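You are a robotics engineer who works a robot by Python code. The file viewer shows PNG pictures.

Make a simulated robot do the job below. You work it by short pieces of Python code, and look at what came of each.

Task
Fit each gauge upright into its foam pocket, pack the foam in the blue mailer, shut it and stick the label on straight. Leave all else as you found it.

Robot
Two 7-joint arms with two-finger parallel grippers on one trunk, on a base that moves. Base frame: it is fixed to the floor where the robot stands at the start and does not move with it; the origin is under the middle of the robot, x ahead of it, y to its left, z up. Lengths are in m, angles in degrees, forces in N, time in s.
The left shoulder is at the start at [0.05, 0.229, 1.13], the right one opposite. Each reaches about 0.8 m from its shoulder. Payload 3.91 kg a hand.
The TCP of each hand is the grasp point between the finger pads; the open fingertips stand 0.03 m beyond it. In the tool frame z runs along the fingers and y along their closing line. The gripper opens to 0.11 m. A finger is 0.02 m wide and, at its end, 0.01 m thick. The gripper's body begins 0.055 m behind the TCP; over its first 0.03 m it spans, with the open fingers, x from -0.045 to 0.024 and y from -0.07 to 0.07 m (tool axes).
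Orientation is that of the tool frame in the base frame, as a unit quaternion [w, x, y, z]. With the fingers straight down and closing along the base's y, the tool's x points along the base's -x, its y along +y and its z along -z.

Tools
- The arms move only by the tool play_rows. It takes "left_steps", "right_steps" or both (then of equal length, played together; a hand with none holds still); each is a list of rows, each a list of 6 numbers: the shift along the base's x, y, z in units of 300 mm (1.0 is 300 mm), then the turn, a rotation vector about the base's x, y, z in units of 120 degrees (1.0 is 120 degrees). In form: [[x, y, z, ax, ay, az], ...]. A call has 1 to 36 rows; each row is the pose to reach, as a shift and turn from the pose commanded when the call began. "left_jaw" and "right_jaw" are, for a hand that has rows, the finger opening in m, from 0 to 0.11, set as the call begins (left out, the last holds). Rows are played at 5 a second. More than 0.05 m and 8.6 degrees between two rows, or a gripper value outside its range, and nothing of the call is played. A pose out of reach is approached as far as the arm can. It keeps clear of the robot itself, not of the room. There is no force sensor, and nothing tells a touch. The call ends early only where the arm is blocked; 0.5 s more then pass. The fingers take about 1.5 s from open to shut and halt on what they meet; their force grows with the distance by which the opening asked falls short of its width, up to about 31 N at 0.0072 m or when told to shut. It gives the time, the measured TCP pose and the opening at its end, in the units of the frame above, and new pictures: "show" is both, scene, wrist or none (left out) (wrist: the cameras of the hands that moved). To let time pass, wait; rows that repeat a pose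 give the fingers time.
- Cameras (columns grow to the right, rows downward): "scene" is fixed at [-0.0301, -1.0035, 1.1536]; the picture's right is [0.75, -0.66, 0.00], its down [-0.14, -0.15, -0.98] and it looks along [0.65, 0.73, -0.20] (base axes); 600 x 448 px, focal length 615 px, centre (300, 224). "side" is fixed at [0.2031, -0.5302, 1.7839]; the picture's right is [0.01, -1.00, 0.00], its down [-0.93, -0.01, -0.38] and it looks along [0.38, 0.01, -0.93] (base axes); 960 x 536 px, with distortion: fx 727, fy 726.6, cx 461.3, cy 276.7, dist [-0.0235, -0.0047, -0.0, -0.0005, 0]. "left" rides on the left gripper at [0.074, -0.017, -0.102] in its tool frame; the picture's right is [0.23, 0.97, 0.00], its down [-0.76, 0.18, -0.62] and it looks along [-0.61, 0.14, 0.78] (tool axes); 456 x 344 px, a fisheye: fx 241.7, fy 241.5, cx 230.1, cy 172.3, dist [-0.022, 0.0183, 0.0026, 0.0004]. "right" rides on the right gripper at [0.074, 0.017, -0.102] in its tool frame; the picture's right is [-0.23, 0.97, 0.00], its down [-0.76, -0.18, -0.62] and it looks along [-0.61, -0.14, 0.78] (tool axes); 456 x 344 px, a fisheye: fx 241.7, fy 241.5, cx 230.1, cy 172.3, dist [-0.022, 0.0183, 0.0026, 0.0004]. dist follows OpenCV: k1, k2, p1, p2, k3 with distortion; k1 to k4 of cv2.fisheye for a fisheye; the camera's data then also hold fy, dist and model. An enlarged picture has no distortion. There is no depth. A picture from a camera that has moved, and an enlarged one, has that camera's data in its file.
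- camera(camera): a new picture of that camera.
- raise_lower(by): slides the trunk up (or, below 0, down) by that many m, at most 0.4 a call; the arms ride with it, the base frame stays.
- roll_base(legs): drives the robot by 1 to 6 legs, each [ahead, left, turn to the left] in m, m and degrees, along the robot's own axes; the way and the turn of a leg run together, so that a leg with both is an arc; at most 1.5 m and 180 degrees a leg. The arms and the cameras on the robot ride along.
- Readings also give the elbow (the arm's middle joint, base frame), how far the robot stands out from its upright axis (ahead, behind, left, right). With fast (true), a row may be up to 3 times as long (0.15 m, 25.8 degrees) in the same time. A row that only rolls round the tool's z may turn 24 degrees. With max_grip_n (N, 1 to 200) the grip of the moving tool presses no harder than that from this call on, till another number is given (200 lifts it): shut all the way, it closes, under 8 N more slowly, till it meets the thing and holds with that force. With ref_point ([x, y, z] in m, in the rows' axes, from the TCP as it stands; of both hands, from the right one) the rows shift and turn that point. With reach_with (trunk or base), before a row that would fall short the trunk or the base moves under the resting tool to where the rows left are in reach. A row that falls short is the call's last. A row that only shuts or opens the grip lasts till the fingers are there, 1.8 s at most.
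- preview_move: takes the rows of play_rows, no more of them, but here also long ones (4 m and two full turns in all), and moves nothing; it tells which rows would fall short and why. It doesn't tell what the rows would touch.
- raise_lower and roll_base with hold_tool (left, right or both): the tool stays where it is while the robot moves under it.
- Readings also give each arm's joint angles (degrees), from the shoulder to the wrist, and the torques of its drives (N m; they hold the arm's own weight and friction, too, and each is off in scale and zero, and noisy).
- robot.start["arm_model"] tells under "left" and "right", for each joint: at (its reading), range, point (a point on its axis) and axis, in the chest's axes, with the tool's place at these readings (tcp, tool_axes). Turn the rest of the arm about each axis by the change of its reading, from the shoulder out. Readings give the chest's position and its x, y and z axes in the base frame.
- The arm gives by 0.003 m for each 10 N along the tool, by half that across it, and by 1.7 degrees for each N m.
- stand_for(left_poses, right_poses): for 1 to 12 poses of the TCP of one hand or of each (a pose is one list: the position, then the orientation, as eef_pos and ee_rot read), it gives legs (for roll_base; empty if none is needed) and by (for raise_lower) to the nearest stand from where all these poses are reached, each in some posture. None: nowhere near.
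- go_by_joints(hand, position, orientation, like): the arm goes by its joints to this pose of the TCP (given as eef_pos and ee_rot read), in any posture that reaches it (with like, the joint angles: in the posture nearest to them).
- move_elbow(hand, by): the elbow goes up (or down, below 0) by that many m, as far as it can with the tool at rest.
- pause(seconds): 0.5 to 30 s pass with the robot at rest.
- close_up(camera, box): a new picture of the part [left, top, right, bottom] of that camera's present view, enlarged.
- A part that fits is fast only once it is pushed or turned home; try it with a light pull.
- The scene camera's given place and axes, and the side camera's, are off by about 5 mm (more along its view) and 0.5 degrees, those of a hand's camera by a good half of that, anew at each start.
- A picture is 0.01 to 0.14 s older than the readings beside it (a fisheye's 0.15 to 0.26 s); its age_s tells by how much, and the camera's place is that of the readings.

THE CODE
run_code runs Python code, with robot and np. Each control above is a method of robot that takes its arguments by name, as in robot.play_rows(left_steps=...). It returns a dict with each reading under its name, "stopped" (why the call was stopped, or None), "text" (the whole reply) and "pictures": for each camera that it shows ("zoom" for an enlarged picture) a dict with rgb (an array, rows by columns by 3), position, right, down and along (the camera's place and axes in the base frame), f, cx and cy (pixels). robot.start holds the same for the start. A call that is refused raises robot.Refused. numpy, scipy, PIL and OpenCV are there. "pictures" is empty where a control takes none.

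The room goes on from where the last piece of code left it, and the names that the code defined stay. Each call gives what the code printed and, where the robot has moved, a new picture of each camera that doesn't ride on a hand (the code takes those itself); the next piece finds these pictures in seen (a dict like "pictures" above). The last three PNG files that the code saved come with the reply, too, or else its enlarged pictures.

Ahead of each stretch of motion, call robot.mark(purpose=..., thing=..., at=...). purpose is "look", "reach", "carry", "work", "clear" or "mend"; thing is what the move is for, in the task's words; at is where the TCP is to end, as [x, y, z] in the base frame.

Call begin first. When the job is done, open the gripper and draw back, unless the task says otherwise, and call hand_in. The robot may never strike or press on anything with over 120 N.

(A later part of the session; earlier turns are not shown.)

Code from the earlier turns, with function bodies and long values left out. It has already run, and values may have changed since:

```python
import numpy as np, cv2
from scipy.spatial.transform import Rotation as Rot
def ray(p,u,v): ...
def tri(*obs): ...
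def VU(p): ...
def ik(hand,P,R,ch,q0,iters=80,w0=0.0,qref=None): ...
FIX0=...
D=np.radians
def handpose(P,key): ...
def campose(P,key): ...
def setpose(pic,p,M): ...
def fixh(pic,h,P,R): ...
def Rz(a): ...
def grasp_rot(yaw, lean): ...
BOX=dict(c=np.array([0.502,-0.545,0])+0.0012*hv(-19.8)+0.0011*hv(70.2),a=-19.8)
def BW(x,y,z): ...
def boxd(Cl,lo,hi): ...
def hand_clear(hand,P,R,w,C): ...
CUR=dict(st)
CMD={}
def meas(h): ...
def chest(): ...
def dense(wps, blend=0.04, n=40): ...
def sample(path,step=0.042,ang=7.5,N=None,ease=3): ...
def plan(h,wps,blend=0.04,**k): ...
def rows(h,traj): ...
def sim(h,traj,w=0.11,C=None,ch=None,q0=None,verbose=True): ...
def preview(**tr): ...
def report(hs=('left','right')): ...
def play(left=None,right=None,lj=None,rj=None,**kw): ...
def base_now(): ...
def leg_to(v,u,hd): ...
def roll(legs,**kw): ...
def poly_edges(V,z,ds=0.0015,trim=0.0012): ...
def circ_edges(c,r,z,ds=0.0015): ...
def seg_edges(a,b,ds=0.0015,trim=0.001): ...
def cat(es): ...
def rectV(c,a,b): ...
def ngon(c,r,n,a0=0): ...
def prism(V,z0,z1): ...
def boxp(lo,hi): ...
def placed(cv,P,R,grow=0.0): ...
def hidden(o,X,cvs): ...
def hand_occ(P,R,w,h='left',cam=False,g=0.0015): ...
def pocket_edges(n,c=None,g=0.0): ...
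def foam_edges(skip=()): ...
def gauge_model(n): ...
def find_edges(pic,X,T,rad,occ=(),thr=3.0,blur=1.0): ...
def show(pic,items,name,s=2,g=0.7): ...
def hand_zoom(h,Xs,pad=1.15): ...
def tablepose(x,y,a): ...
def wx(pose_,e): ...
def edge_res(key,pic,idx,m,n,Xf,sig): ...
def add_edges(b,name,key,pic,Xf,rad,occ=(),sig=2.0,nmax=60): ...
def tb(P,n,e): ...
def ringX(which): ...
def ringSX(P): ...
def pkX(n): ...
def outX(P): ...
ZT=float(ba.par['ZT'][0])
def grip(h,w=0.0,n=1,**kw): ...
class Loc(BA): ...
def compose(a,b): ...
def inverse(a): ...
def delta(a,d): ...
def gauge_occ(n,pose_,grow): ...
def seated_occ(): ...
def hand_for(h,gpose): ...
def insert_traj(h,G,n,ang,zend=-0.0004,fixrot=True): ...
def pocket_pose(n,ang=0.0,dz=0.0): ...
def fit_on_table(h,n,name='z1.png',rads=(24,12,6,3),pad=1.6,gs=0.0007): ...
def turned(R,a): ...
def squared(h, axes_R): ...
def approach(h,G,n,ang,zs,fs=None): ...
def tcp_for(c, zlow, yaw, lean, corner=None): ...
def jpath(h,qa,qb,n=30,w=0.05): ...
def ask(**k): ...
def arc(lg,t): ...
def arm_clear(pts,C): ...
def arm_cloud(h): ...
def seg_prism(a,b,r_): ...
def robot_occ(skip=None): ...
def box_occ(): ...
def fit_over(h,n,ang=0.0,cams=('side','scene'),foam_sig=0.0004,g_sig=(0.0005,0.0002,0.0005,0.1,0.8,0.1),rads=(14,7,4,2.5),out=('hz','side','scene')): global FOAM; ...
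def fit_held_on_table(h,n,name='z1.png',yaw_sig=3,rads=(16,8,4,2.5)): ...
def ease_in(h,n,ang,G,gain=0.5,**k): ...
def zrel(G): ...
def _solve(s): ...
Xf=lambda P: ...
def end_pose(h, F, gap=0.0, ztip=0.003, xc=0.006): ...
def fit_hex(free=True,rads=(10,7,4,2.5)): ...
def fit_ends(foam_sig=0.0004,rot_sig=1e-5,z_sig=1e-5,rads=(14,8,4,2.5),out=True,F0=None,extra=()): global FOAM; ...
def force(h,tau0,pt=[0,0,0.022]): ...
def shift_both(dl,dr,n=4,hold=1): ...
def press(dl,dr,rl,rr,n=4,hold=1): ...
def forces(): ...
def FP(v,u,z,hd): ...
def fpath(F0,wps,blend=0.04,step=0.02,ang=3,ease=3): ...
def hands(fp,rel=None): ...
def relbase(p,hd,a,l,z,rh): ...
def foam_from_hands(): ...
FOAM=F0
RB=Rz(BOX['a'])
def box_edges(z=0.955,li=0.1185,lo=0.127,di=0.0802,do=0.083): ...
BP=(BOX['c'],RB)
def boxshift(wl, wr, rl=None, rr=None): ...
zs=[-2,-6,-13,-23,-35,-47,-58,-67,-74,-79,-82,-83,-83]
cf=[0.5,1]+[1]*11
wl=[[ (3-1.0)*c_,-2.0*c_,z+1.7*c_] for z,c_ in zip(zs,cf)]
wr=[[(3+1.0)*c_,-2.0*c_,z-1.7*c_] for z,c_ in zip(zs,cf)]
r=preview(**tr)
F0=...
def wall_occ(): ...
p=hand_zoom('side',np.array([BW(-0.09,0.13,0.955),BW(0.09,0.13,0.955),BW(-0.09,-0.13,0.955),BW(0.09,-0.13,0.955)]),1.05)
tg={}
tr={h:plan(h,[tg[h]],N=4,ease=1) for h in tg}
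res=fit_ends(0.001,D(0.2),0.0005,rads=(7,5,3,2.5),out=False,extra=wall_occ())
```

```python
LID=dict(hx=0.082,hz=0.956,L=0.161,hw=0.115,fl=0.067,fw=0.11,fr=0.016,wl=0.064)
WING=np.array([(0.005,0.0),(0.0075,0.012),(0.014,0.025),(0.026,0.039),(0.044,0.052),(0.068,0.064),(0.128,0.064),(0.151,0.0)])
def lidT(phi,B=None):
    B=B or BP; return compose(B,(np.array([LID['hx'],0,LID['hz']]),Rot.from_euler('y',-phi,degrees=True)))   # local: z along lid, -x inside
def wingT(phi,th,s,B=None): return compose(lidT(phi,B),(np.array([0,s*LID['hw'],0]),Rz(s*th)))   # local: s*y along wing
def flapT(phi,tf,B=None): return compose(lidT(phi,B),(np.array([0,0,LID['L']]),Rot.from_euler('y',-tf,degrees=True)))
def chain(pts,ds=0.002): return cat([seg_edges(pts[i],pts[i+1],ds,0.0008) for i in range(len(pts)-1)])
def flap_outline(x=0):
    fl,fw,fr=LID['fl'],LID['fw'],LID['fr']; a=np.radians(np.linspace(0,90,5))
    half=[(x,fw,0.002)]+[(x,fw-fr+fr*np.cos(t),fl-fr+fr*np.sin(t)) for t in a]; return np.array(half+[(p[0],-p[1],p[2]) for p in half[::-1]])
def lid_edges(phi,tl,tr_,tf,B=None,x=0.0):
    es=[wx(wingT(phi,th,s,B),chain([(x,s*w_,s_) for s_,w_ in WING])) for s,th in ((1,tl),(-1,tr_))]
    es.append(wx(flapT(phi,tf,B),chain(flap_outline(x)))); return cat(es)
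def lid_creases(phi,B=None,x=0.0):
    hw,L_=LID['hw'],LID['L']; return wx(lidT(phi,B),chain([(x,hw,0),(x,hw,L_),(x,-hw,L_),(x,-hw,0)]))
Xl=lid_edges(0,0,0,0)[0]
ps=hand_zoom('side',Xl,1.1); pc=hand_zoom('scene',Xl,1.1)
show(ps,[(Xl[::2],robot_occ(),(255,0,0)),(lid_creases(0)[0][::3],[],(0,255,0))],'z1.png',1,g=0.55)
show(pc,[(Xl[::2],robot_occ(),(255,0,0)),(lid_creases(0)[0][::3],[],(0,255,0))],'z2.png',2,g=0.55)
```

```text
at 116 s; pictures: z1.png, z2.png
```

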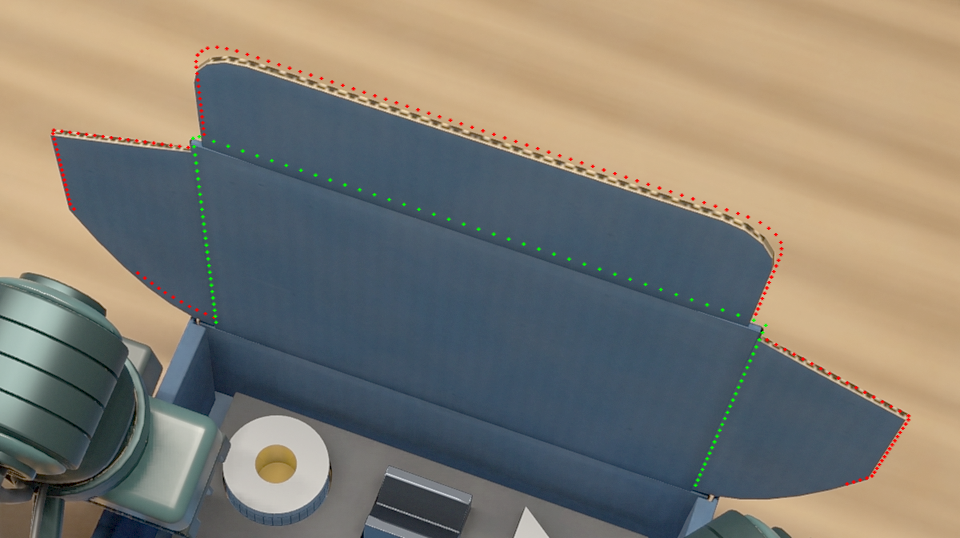

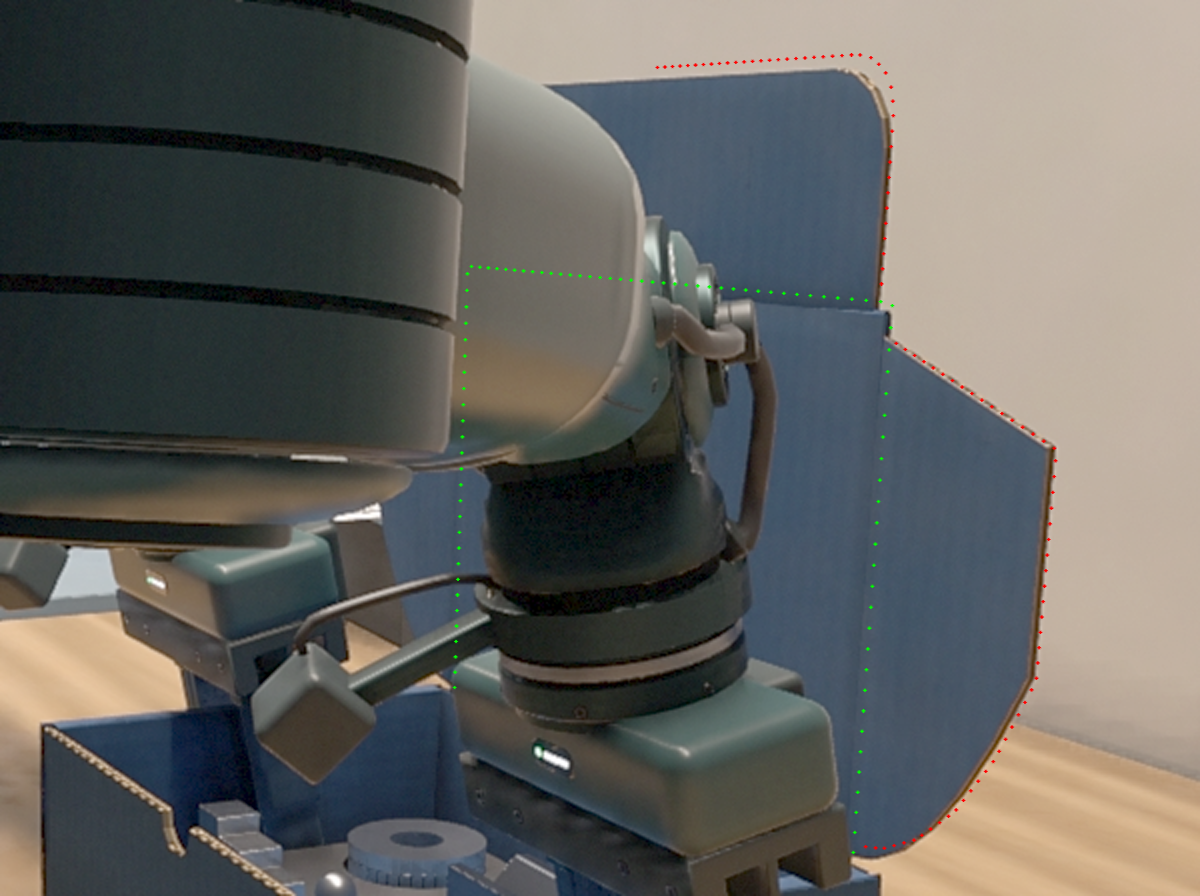

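```python
BL=lambda X: RB.inv().apply(np.array(X)-BOX['c'])
h2=lambda u,v:((u-0.5)/2,(v-0.5)/2)
for n,a_,b_ in (('tip top',(908,417),(1052,447)),('tip bottom',(869,478),(1031,678)),('lid corner',(762,329),(888,313)),('root top',(761,339),(888,338))):
    X,e=tri((ps,*a_),(pc,*h2(*b_))); print(n,(BL(X)*1000).round(1),e)
def onx(p,u,v,x=0.0815):
    o,d=ray(p,u,v); n_=RB.apply([1,0,0]); t=(x-(o-BOX['c'])@n_)/(d@n_); return o+t*d
for uv in ((850,856),(870,857),(895,851),(925,833),(955,800),(990,745),(1031,678),(700,77),(600,83),(840,70),(885,120),(750,304)): print(uv,(BL(onx(pc,*h2(*uv),0.080))*1000).round(1))
for uv in ((53,131),(72,209),(120,262),(160,298),(190,316),(191,148),(400,104),(600,178),(400,210),(600,274),(197,85),(773,260)): print(uv,(BL(onx(ps,*uv,0.0815))*1000).round(1))
```

```text
tip top [  81.2 -178.4 1084.5] [0.0, 0.0]
tip bottom [  80.7 -178.4 1024.7] [0.0001, 0.0001]
lid corner [  81.2 -114.5 1114. ] [0.0001, 0.0001]
root top [  80.8 -115.6 1107.2] [0.0001, 0.0001]
(850, 856) [  80.  -116.2  958.2]
(870, 857) [  80.  -124.6  960.4]
(895, 851) [  80.  -134.6  965.1]
(925, 833) [  80.  -145.8  973.7]
(955, 800) [  80.  -156.1  986. ]
(990, 745) [  80.  -167.1 1004.1]
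(1031, 678) [  80.  -179.4 1025. ]
(700, 77) [  80.   -24.7 1180.1]
(600, 83) [  80.    29.7 1179.9]
(840, 70) [  80.   -89.4 1179.8]
(885, 120) [  80.  -109.4 1165.9]
(750, 304) [  80.   -55.4 1113. ]
(53, 131) [  81.5  178.2 1084.1]
(72, 209) [  81.5  178.2 1021.5]
(120, 262) [ 81.5 159.4 985.8]
(160, 298) [ 81.5 142.  962.9]
(190, 316) [ 81.5 127.7 954.7]
(191, 148) [  81.5  116.  1107. ]
(400, 104) [  81.5   31.4 1184.5]
(600, 178) [  81.5  -42.7 1178.9]
(400, 210) [  81.5   29.2 1112.6]
(600, 274) [  81.5  -50.9 1114.3]
(197, 85) [  81.5  110.1 1153.9]
(773, 260) [  81.5 -108.4 1162.7]
at 116 s; pictures: none, as the robot has not moved
```

```python
LID.update(hx=0.081,L=0.158,fl=0.066,fw=0.109,fr=0.02,wl=0.0635)
WING=np.array([(0.002,0),(0.004,0.009),(0.009,0.019),(0.0177,0.030),(0.03,0.041),(0.048,0.052),(0.0687,0.0635),(0.1285,0.0635),(0.151,0)])
def grid_in(poly,ds=0.008):
    poly=np.array(poly,np.float32); lo,hi=poly.min(0),poly.max(0)
    g=np.array([(a,b) for a in np.arange(lo[0],hi[0],ds) for b in np.arange(lo[1],hi[1],ds) if cv2.pointPolygonTest(poly*1000,(float(a*1000),float(b*1000)),False)>0])
    return np.vstack([g,poly_edges(poly,0,0.004,0.0001)[0][:,:2]])
_gw=grid_in(WING); _gf=grid_in(flap_outline()[:,1:]); _gl=grid_in([(-0.115,0),(0.115,0),(0.115,0.158),(-0.115,0.158)])
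def lid_parts(phi,tl,tr_,tf):
    T=lambda F,X: F[0]+F[1].apply(X)
    return dict(lid=T(lidT(phi),np.c_[0*_gl[:,0],_gl]),flap=T(flapT(phi,tf),np.c_[0*_gf[:,0],_gf]),
      left=T(wingT(phi,tl,1),np.c_[0*_gw[:,0],_gw[:,1],_gw[:,0]]),right=T(wingT(phi,tr_,-1),np.c_[0*_gw[:,0],-_gw[:,1],_gw[:,0]]),
      rim=np.vstack([wx(BP,box_edges(z))[0][::2] for z in (0.955,0.94,0.92,0.90)]))
def cloud(phi,tl,tr_,tf,skip=()): return np.vstack([v for k,v in lid_parts(phi,tl,tr_,tf).items() if k not in skip])
def fing_clear(P,R,w,C):
    Cl=R.inv().apply(C-P); d=1
    for s in (1,-1):
        for z0,z1,th,hw in ((0.0,0.03,0.010,0.01),(-0.055,0.008,0.0145,0.0115)):
            ys=sorted([s*w/2,s*(w/2+th)]); d=min(d,boxd(Cl,[-hw,ys[0],z0],[hw,ys[1],z1]))
    return d
def sim2(h,traj,ws,Cs,q0=None,ch=None,Cf=None,verbose=True):
    ch=ch or chest(); qq=CUR[h+'_joint angles'] if q0 is None else q0; worst={}; emax=0; Q=[]; PT=[]
    for i,(p,R) in enumerate(traj):
        w=ws[i] if np.ndim(ws) else ws; C=Cs(i) if callable(Cs) else Cs
        qq,e,pts=ik(h,p,R,ch,qq); emax=max(emax,e); Q.append(qq); PT.append(pts)
        d={**hand_clear(h,p,R,w,C),**arm_clear(pts,C)}; d['fing']=fing_clear(p,R,w,C if Cf is None else (Cf(i) if callable(Cf) else Cf))
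        for k,v in d.items():
            if k not in worst or v<worst[k][0]: worst[k]=(round(float(v),3),i)
    Q=np.array(Q)
    if verbose: print(h,len(traj),'rows; ik err %.4f'%emax,worst,'\n  qmin',Q.min(0).round(0),'qmax',Q.max(0).round(0),'end',qq.round(0),'maxstep',np.abs(np.diff(Q,axis=0)).max().round(0) if len(Q)>1 else 0,'elbow',VU(pts[3]).round(3),'wrist',VU(pts[5]).round(3))
    return qq
def tipP(tip,R): return np.array(tip)-R.apply([0,0,0.03]),R
WL=30
def wing_hand(h,th,phi=0,back=0.0,lag=0.0,w=0.038,z=0.104):
    s=1 if h=='left' else -1; R=Rz(-s*lag)*grasp_rot(90,-s*WL); tip=np.array([0,s*w,z])-back*R.apply([0,0,1])
    return compose(wingT(phi,th,s),tipP(tip,R))
C0=cloud(0,0,0,0); trA={}; qA={}
for h,s in (('left',1),('right',-1)):
    P0,R0_=CMD[h]; e=wing_hand(h,0); pre=wing_hand(h,0,back=0.062)
    mid=tipP(BW(0.035,s*0.195,1.085),Rot.from_rotvec((pre[1]*R0_.inv()).as_rotvec()*0.62)*R0_)
    trA[h]=dense([CMD[h],(P0+[0,0,0.095],R0_),mid,pre,e],[0.025,0.04,0.018])
N=max(len(sample(t,0.035,7.5)) for t in trA.values()); trA={h:sample(t,0.035,7.5,N=N) for h,t in trA.items()}
for h in trA:
    qA[h]=sim2(h,trA[h],0.04,C0)
    print([round(fing_clear(*p_,0.04,C0)*1000) for p_ in trA[h]])
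    ths=np.linspace(0,100,14); sim2(h,[wing_hand(h,t) for t in ths],0.006,lambda i: cloud(0,ths[i],ths[i],0,skip=(h,)),q0=qA[h])
```

```text
left 19 rows; ik err 0.0002 {'fing': (0.004, 1), 'body': (0.013, 5), 'neck': (0.054, 5), 'cam': (0.04, 0), 'upper': (0.241, 0), 'fore': (0.074, 0), 'wrist': (0.044, 0), 'elbow': (0.227, 2)} 
  qmin [  89.    9.  -91.   86. -103.   83.  -89.] qmax [ 97.  25. -67. 102. -72.  99. -24.] end [ 92.  23. -70.  88. -77.  83. -24.] maxstep 5.0 elbow [0.601 0.164 1.145] wrist [ 0.739 -0.081  1.251]
[4, 4, 6, 37, 47, 41, 35, 29, 23, 18, 18, 14, 13, 17, 23, 31, 20, 20, 20]
left 14 rows; ik err 0.0002 {'fing': (0.027, 13), 'body': (0.05, 13), 'neck': (0.072, 13), 'cam': (0.038, 13), 'upper': (0.273, 13), 'fore': (0.124, 13), 'wrist': (0.102, 13), 'elbow': (0.251, 13)} 
  qmin [  92.    1.  -85.   88. -102.   77.  -24.] qmax [108.  26. -70. 109. -77. 101. 102.] end [ 108.    1.  -85.   95. -101.  101.  102.] maxstep 11.0 elbow [0.604 0.045 1.227] wrist [ 0.592 -0.254  1.25 ]
right 19 rows; ik err 0.0000 {'fing': (0.002, 0), 'body': (0.026, 0), 'neck': (0.055, 0), 'cam': (0.039, 0), 'upper': (0.24, 18), 'fore': (0.074, 0), 'wrist': (0.05, 0), 'elbow': (0.247, 18)} 
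  qmin [ 108.   65. -113.   74.   82. -102.  -70.] qmax [122.  80. -97. 123. 126. -75.  51.] end [112.  66. -98.  82. 126. -93. -69.] maxstep 10.0 elbow [ 0.451 -0.671  1.181] wrist [ 0.737 -0.607  1.251]
[2, 2, 3, 34, 47, 40, 35, 32, 29, 29, 29, 25, 20, 20, 25, 31, 20, 20, 20]
right 14 rows; ik err 0.0000 {'fing': (0.027, 13), 'body': (0.032, 13), 'neck': (0.072, 13), 'cam': (0.103, 13), 'upper': (0.24, 0), 'fore': (0.124, 13), 'wrist': (0.104, 13), 'elbow': (0.247, 0)} 
  qmin [ 112.   66. -102.   82.   84.  -93.  -69.] qmax [124.  81. -98. 127. 126. -76.  68.] end [ 124.   69. -102.  127.   84.  -88.   68.] maxstep 12.0 elbow [ 0.427 -0.679  1.199] wrist [ 0.592 -0.433  1.251]
at 116 s; pictures: none, as the robot has not moved
```

```python
trA={}
for h,s in (('left',1),('right',-1)):
    P0,R0_=CMD[h]; e=wing_hand(h,0); pre=wing_hand(h,0,back=0.062)
    mid=tipP(BW(0.018 if s>0 else 0.03,s*0.205,1.08),Rot.from_rotvec((pre[1]*R0_.inv()).as_rotvec()*0.6)*R0_)
    trA[h]=dense([(P0+[0,0,0.012],R0_),(P0+[0,0,0.098],R0_),mid,pre,e],[0.025,0.04,0.02])
N=max(len(sample(t,0.033,7.5)) for t in trA.values()); trA={h:[(CMD[h][0]+[0,0,0.004],CMD[h][1]),t[0]]+sample(t,0.033,7.5,N=N) for h,t in trA.items()}
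for h in trA: trA[h]+=[trA[h][-1]]; sim2(h,trA[h],0.04,C0)
r=preview(**trA)
if 'every row' in r['text']:
    robot.mark(purpose='reach',thing='mailer lid wings',at=[float(a) for a in trA['right'][-1][0]])
    r=play(**trA,show='wrist')
    for i,h in enumerate(('left','right')):
        pic=fixh(r['pictures'][h],h,*meas(h)); show(pic,[(lid_edges(0,0,0,0)[0][::2],hand_occ(*meas(h),0.04),(255,0,0))],'z%d.png'%(i+1),2,g=0.6)
```

```text
left 22 rows; ik err 0.0002 {'fing': (0.004, 3), 'body': (0.019, 0), 'neck': (0.048, 0), 'cam': (0.032, 0), 'upper': (0.241, 0), 'fore': (0.073, 0), 'wrist': (0.042, 0), 'elbow': (0.226, 4)} 
  qmin [  88.    9.  -91.   86. -104.   83.  -89.] qmax [ 97.  26. -67. 102. -72.  99. -24.] end [ 92.  23. -70.  88. -77.  83. -24.] maxstep 5.0 elbow [0.601 0.165 1.146] wrist [ 0.739 -0.081  1.251]
right 22 rows; ik err 0.0002 {'fing': (0.002, 0), 'body': (0.019, 0), 'neck': (0.048, 0), 'cam': (0.032, 0), 'upper': (0.24, 20), 'fore': (0.073, 0), 'wrist': (0.048, 0), 'elbow': (0.248, 21)} 
  qmin [ 108.   65. -114.   74.   81. -102.  -70.] qmax [122.  81. -97. 123. 126. -74.  51.] end [112.  66. -99.  82. 126. -93. -69.] maxstep 10.0 elbow [ 0.451 -0.672  1.182] wrist [ 0.737 -0.607  1.251]
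preview: every row is in reach
left pos [ 0.6361 -0.4119  1.0891] err mm [-0.5  1.8  3.1] rot err [ 0.3  -0.09 -0.16] w 0.0402 
   q [91.9, 22.7, -70.0, 87.7, -76.7, 83.5, -23.9] elbow vu [0.601 0.166 1.147] 
   tau [14.25, 1.31, 7.34, -0.43, 0.49, -0.46, -0.11]
right pos [ 0.5239 -0.7278  1.0879] err mm [1.1 2.1 1.9] rot err [-0.1   0.19 -0.05] w 0.0397 
   q [113.0, 65.3, -99.6, 81.4, 126.4, -93.0, -69.1] elbow vu [ 0.454 -0.668  1.187] 
   tau [11.24, -3.53, 6.19, -0.5, 0.46, 0.26, -0.21]
t 121.0 chest [0.1888, -0.2471, 1.1312] base [0.1896, -0.2456, -19.1]
at 121 s; pictures: scene, side, z1.png, z2.png
```

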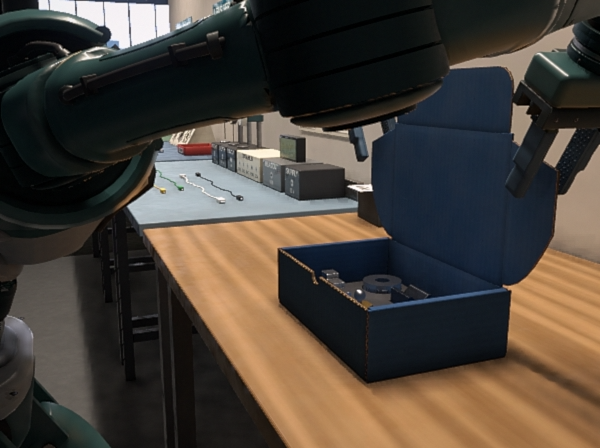

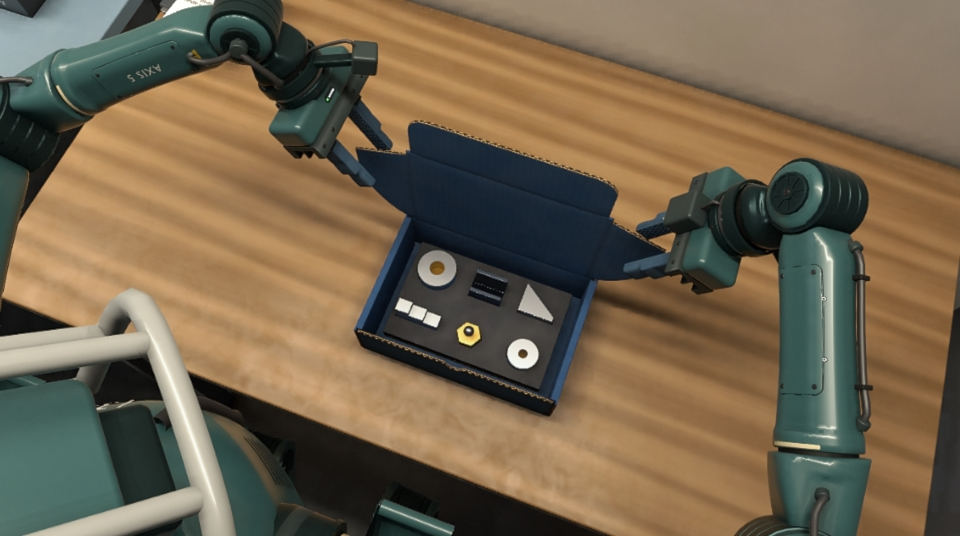

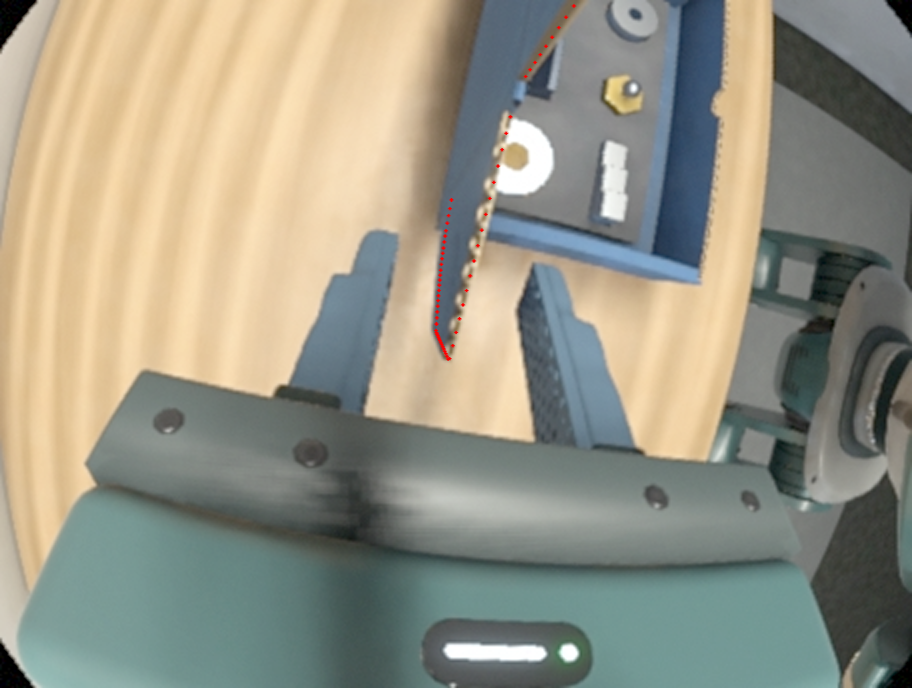

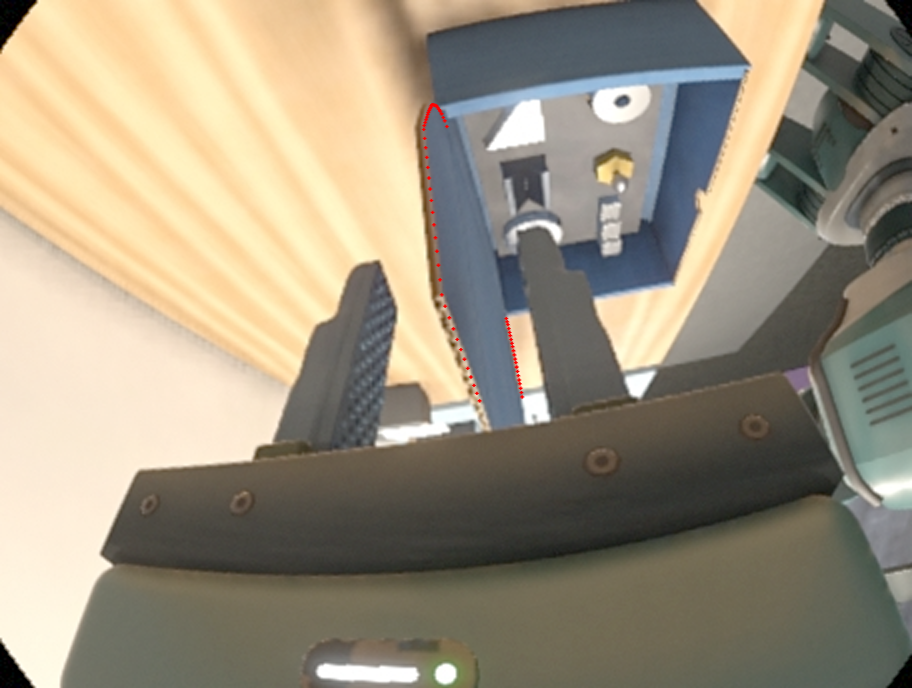

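```python
def ease_prof(N,e=3): k=np.arange(1,N+1); p=np.minimum(1,np.minimum(k,N+1-k)/e); return np.cumsum(p)/p.sum()
TH=105; ths=np.r_[0,ease_prof(16)*TH]
trB={h:[wing_hand(h,t) for t in ths] for h in ('left','right')}
for h in trB: sim2(h,trB[h],0.006,lambda i: cloud(0,ths[i],ths[i],0,skip=(h,)))
r=preview(**trB)
if 'every row' in r['text']:
    robot.mark(purpose='work',thing='mailer lid wings',at=[float(a) for a in trB['right'][-1][0]])
    play(**trB,lj=0.006,rj=0.006)
    Xl=lid_edges(0,103,103,0)[0]
    ps=hand_zoom('side',Xl,1.3); pc=hand_zoom('scene',Xl,1.3)
    show(ps,[(Xl[::2],robot_occ(),(255,0,0))],'z1.png',1,g=0.55)
    show(pc,[(Xl[::2],robot_occ(),(255,0,0))],'z2.png',2,g=0.55)
    pic=fixh(robot.camera(camera='left')['pictures']['left'],'left',*meas('left')); show(pic,[(Xl[::2],hand_occ(*meas('left'),0.006),(255,0,0))],'z3.png',2,g=0.6)
```

```text
left 17 rows; ik err 0.0002 {'fing': (0.025, 16), 'body': (0.045, 16), 'neck': (0.07, 16), 'cam': (0.037, 16), 'upper': (0.263, 16), 'fore': (0.121, 16), 'wrist': (0.099, 16), 'elbow': (0.24, 16)} 
  qmin [  91.   -2.  -85.   88. -102.   77.  -24.] qmax [108.  26. -70. 108. -77. 102. 106.] end [ 108.   -2.  -85.   93. -101.  102.  106.] maxstep 11.0 elbow [0.602 0.033 1.229] wrist [ 0.595 -0.267  1.25 ]
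right 17 rows; ik err 0.0000 {'fing': (0.025, 16), 'body': (0.027, 16), 'neck': (0.07, 16), 'cam': (0.1, 16), 'upper': (0.242, 0), 'fore': (0.121, 16), 'wrist': (0.102, 16), 'elbow': (0.25, 0)} 
  qmin [ 113.   66. -103.   82.   83.  -92.  -70.] qmax [ 125.   81. -100.  128.  126.  -76.   75.] end [ 125.   66. -103.  127.   83.  -89.   75.] maxstep 11.0 elbow [ 0.436 -0.672  1.209] wrist [ 0.595 -0.42   1.251]
preview: every row is in reach
left pos [ 0.5643 -0.459   1.0837] err mm [-1.6  0.2 -2.3] rot err [ 0.07 -0.16  0.08] w 0.0067 
   q [111.0, -1.4, -88.3, 93.3, -97.7, 99.5, 106.8] elbow vu [0.597 0.035 1.241] 
   tau [12.16, 2.52, 7.0, -2.21, -0.09, -0.08, -0.09]
right pos [ 0.4993 -0.6479  1.0872] err mm [2.1 1.9 1.2] rot err [-0.28 -0.05 -0.21] w 0.0066 
   q [124.9, 65.3, -103.5, 127.3, 83.0, -89.2, 76.0] elbow vu [ 0.436 -0.672  1.211] 
   tau [9.27, -5.44, 5.59, -1.45, -0.11, 0.74, -0.2]
t 125.4 chest [0.189, -0.2479, 1.1322] base [0.1896, -0.2456, -19.1]
at 125 s; pictures: scene, side, z1.png, z2.png, z3.png
```

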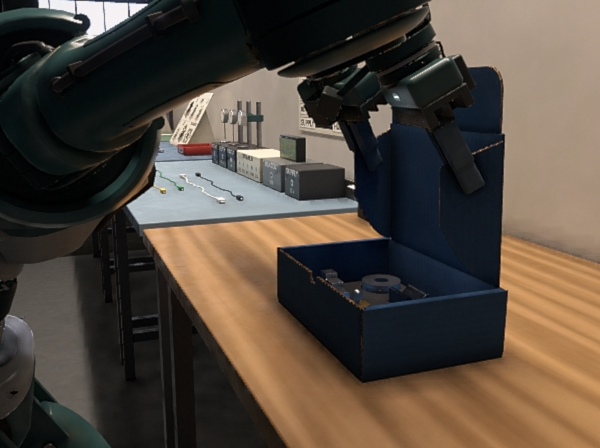

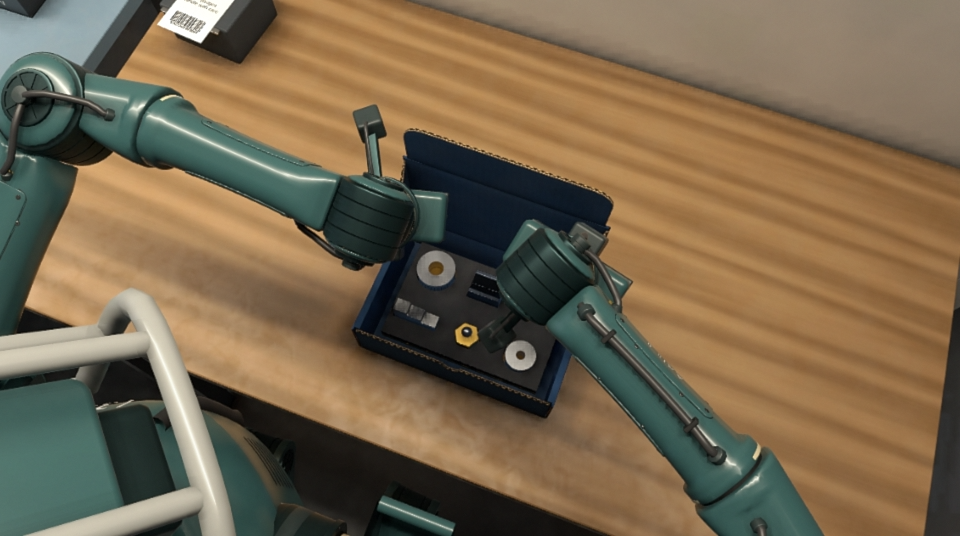

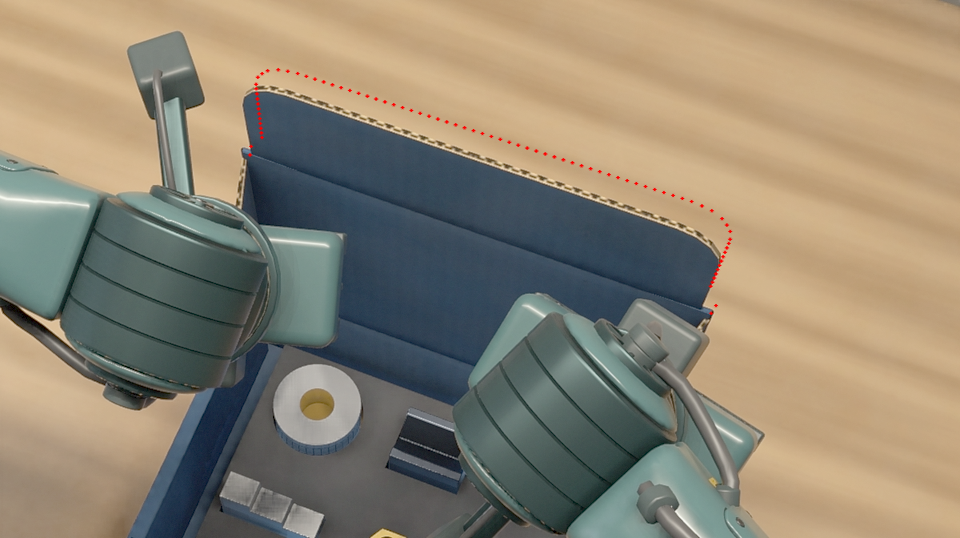

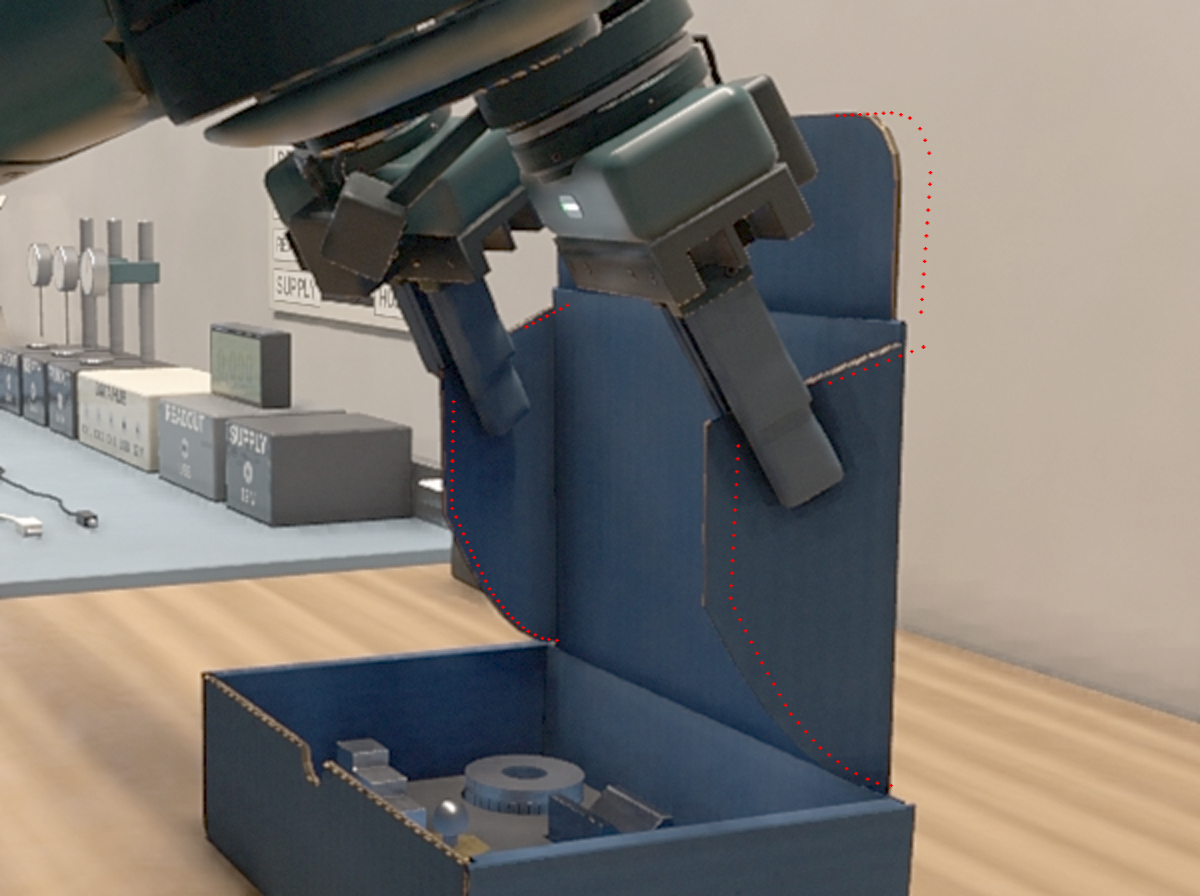

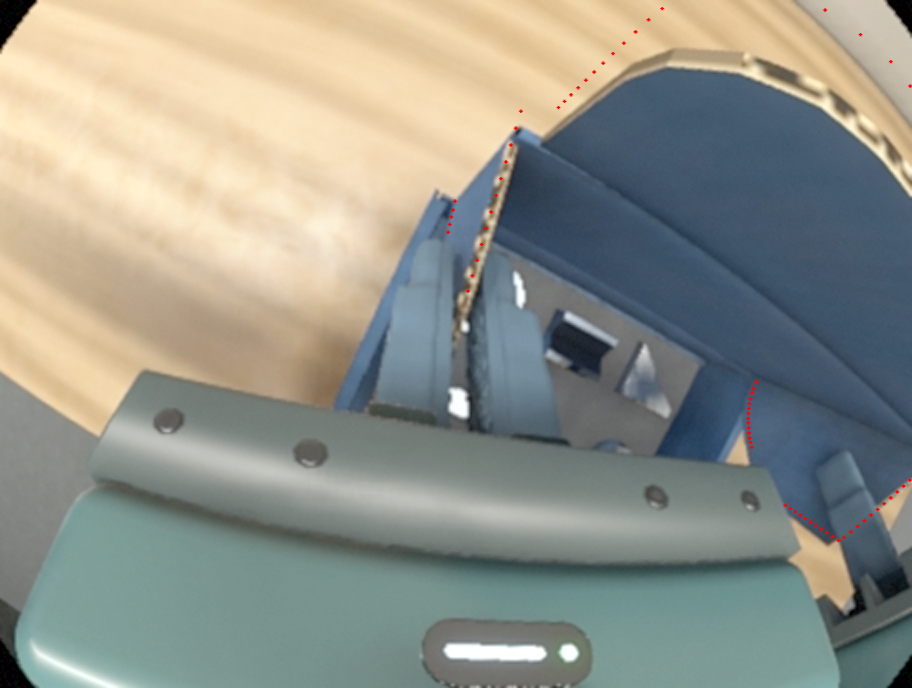

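```python
ANG=np.array([1.5,103,103,0.0])
def box_model_edges():
    hx,hy=0.083,0.127; zb=ZT+0.0005
    es=[seg_edges((-hx,s*hy,0.955),(hx,s*hy,0.955),0.003,0.004) for s in (1,-1)]
    es+=[seg_edges((-hx,-hy,zb),(hx,-hy,zb),0.003,0.004),seg_edges((-hx,-hy,zb),(-hx,hy,zb),0.003,0.004),seg_edges((-hx,hy,zb),(hx,hy,zb),0.003,0.004)]
    es+=[seg_edges((-hx,hy,zb),(-hx,hy,0.955),0.003,0.004),seg_edges((hx,-hy,zb),(hx,-hy,0.955),0.003,0.004)]
    return cat(es)
def plate(T,poly,g=0.0):
    # convex plate in the local y-z plane
    pr=prism([(a,b) for a,b in poly],-0.0013,0.0013); return placed(pr,T[0],T[1]*Rot.from_matrix(np.array([[0,0,1],[1,0,0],[0,1,0]])),g)
def lid_occ(B,a,g=-0.0008):
    phi,tl,tr_,tf=a; o=[plate(lidT(phi,B),[(-0.115,0),(0.115,0),(0.115,0.158),(-0.115,0.158)],g),plate(flapT(phi,tf,B),flap_outline()[:,1:],g)]
    for s,th in ((1,tl),(-1,tr_)):
        pl=[(s*w_,s_) for s_,w_ in WING]; o.append(plate(wingT(phi,th,s,B),pl if s>0 else pl[::-1],g))
    return o
def walls_occ(B,g=-0.0008):
    o=[boxp([-0.083,0.1185,ZT],[0.083,0.127,0.955]),boxp([-0.083,-0.127,ZT],[0.083,-0.1185,0.955]),boxp([-0.083,-0.127,ZT],[-0.080,0.127,0.955]),boxp([0.080,-0.127,ZT],[0.083,0.127,0.955]),boxp([-0.083,-0.127,ZT],[0.083,0.127,0.9])]
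    return [placed(k,*B,g) for k in o]
def fit_box(a0=None,rads=(16,10,6,4,3),hands_=('left','right'),asig=6,bsig=0.004,out=True,parts=None):
    global BP,RB,ANG
    L=Loc(); a0=ANG if a0 is None else np.array(a0,float); B0=BP
    L.add('B',np.zeros(3),[bsig,bsig,bsig/0.15]); L.add('A',D(a0),D(np.broadcast_to(asig,4)))
    Bf=lambda P:(B0[0]+np.r_[P['B'][:2],0],Rot.from_rotvec([0,0,P['B'][2]])*B0[1]); be=box_model_edges()
    Xb=lambda P: wx(Bf(P),be); Xl_=lambda P: lid_edges(*np.degrees(P['A']),B=Bf(P))
    X0=np.vstack([Xb(L.P())[0],Xl_(L.P())[0]]); pics=[(c,hand_zoom(c,X0,1.12),c) for c in ('side','scene')]
    for h in hands_: pics.append((L.hand(h),robot.camera(camera=h)['pictures'][h],h))
    ro=robot_occ()
    def occs(P,k,nm): return (ro if k in FIX0 else robot_occ(nm)+hand_occ(*handpose(P,k),CUR[nm+'_width']))+lid_occ(Bf(P),np.degrees(P['A']))+walls_occ(Bf(P))
    for rad in rads:
        P=L.P()
        for k,pic,nm in pics:
            o=occs(P,k,nm); rr=max(2,rad*(1 if k in FIX0 else 0.6))
            if k in FIX0: L.edges(nm+'b',k,pic,Xb,rr,o,1.5,120)
            L.edges(nm+'l',k,pic,Xl_,rr,o,3.0,160)
        L.solve()
    P=L.P(); BP=Bf(P); RB=BP[1]; BOX['c']=BP[0]; BOX['a']=RB.as_euler('xyz',degrees=True)[2]; ANG=np.degrees(P['A'])
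    print(L.rms()); print('box moved mm',(B0[1].inv().apply(BP[0]-B0[0])*1000).round(1),'deg',np.degrees(P['B'][2]).round(2),'heading',round(BOX['a'],2),'| phi,left,right,flap',ANG.round(1),'sd',np.degrees(L.sd['A']).round(1))
    if out:
        for i,(k,pic,nm) in enumerate(pics[:3]):
            o=occs(P,k,nm); show(setpose(pic,*campose(P,k)),[(Xl_(P)[0][::2],o,(255,0,0)),(Xb(P)[0][::2],o,(0,255,0))],'z%d.png'%(i+1),1 if nm=='side' else 2,g=0.55)
    return pics
BOX0=dict(BOX); BP=(BW(-0.004,0.002,0),RB)
pics=fit_box()
```

```text
{'sideb': (120, 0.19), 'sidel': (158, 0.05), 'sceneb': (120, 0.57), 'scenel': (160, 0.23), 'leftl': (36, 3.81), 'rightl': (45, 0.31)}
box moved mm [2.2 0.3 0. ] deg -0.72 heading -20.52 | phi,left,right,flap [  2.8 105.2 110.1   0.4] sd [0.2 0.9 0.8 0.8]
at 125 s; pictures: z1.png, z2.png, z3.png
```

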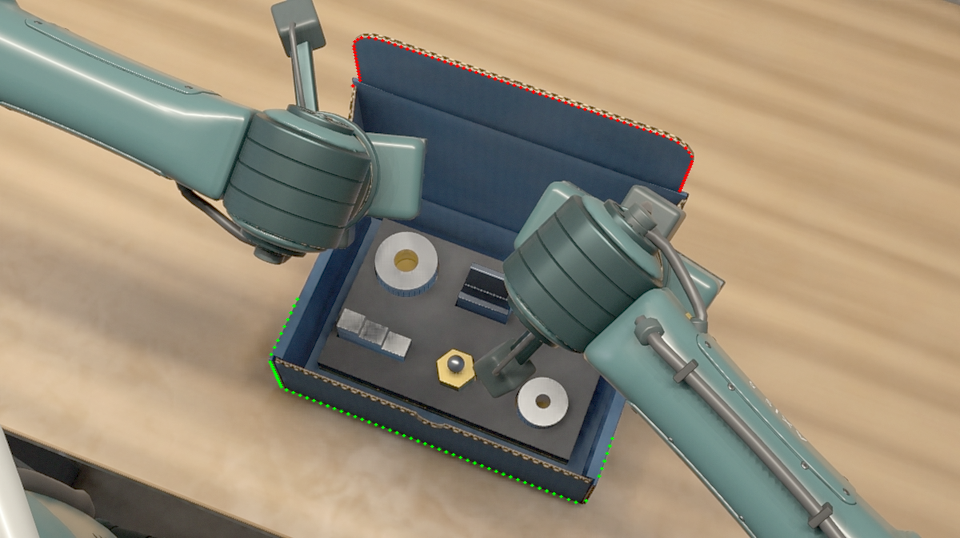

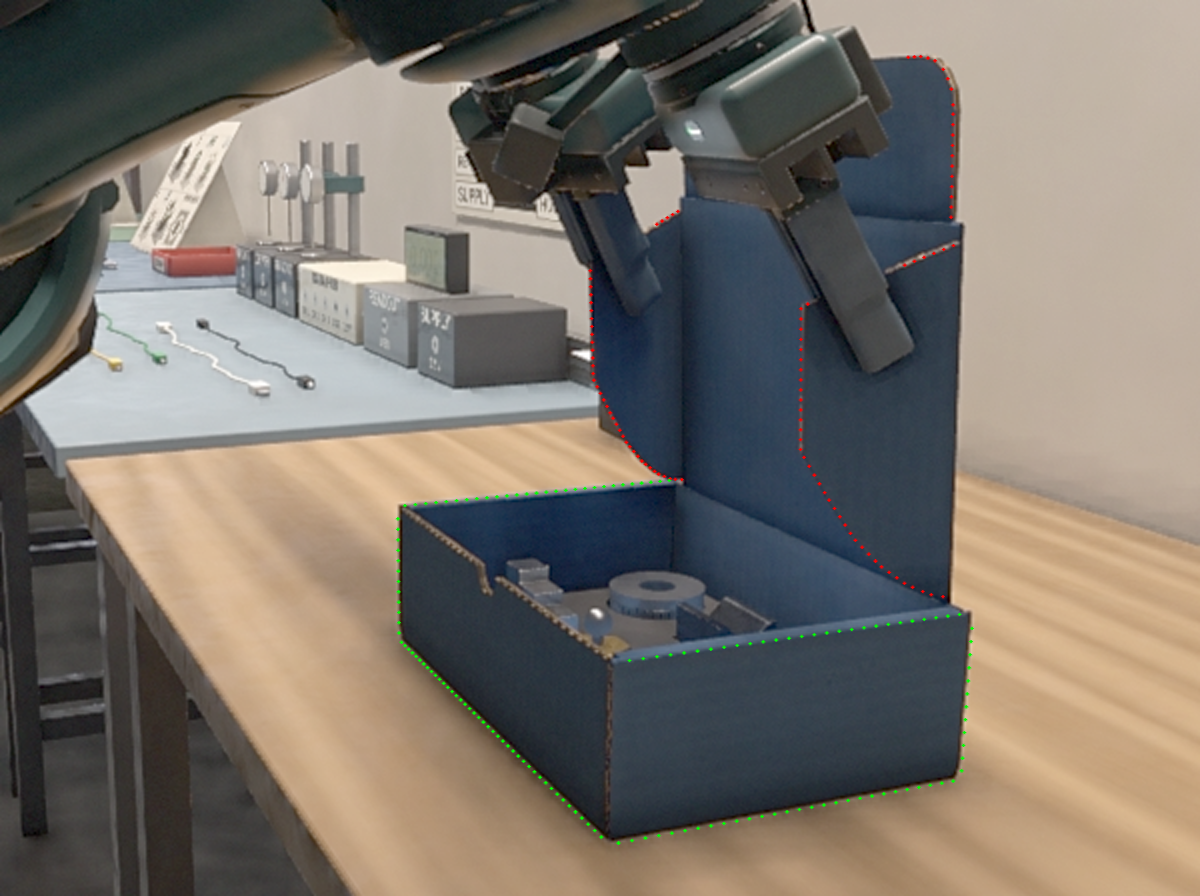

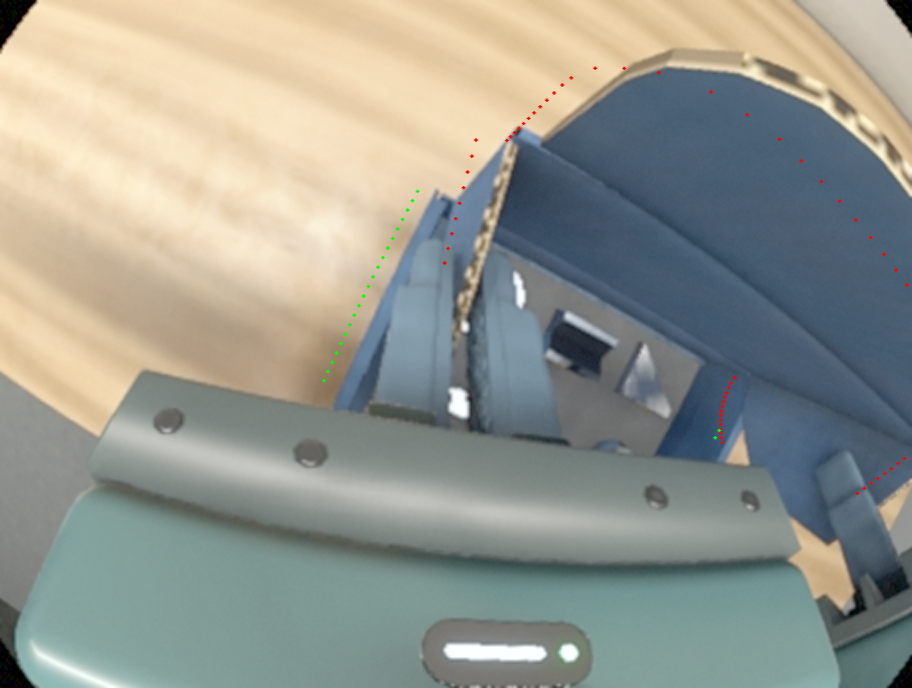

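```python
pics=fit_box(hands_=(),rads=(8,5,3,3),out=False)
robot.mark(purpose='clear',thing='mailer lid wings',at=[float(a) for a in CMD['right'][0]])
play(left=[CMD['left']],right=[CMD['right']],lj=0.04,rj=0.04)
pics=fit_box(a0=[2,95,98,0],hands_=(),rads=(30,20,10,6,4,3),asig=[3,15,15,3])
pic=fixh(robot.camera(camera='left')['pictures']['left'],'left',*meas('left')); show(pic,[(lid_edges(*ANG)[0][::2],hand_occ(*meas('left'),0.04),(255,0,0))],'z3.png',2,g=0.6)
```

```text
{'sideb': (120, 0.15), 'sidel': (158, 0.04), 'sceneb': (120, 0.59), 'scenel': (160, 0.15)}
box moved mm [-0.1 -0.   0. ] deg -0.07 heading -20.59 | phi,left,right,flap [  3.2 104.9 105.   -0.9] sd [0.3 1.  1.8 1. ]
left pos [ 0.5646 -0.4589  1.0837] err mm [-1.3  0.3 -2.3] rot err [ 0.1  -0.16 -0.03] w 0.0396 
   q [110.9, -1.4, -88.3, 93.3, -97.8, 99.5, 106.7] elbow vu [0.597 0.035 1.241] 
   tau [11.83, 2.27, 6.88, -2.14, -0.1, 0.02, -0.07]
right pos [ 0.4993 -0.6473  1.0867] err mm [2.1 2.5 0.7] rot err [-0.39 -0.1   0.15] w 0.0396 
   q [124.8, 65.4, -103.5, 127.3, 83.0, -88.9, 75.5] elbow vu [ 0.438 -0.67   1.212] 
   tau [9.04, -3.91, 5.54, -1.74, -0.34, 0.3, -0.22]
t 126.4 chest [0.1892, -0.2477, 1.1321] base [0.1896, -0.2456, -19.1]
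{'sideb': (120, 0.19), 'sidel': (159, 0.04), 'sceneb': (120, 0.59), 'scenel': (160, 0.14)}
box moved mm [ 0. -0.  0.] deg 0.06 heading -20.53 | phi,left,right,flap [ 3.1 89.3 91.3  1. ] sd [0.3 1.7 1.  1. ]
at 126 s; pictures: scene, side, z1.png, z2.png, z3.png
```

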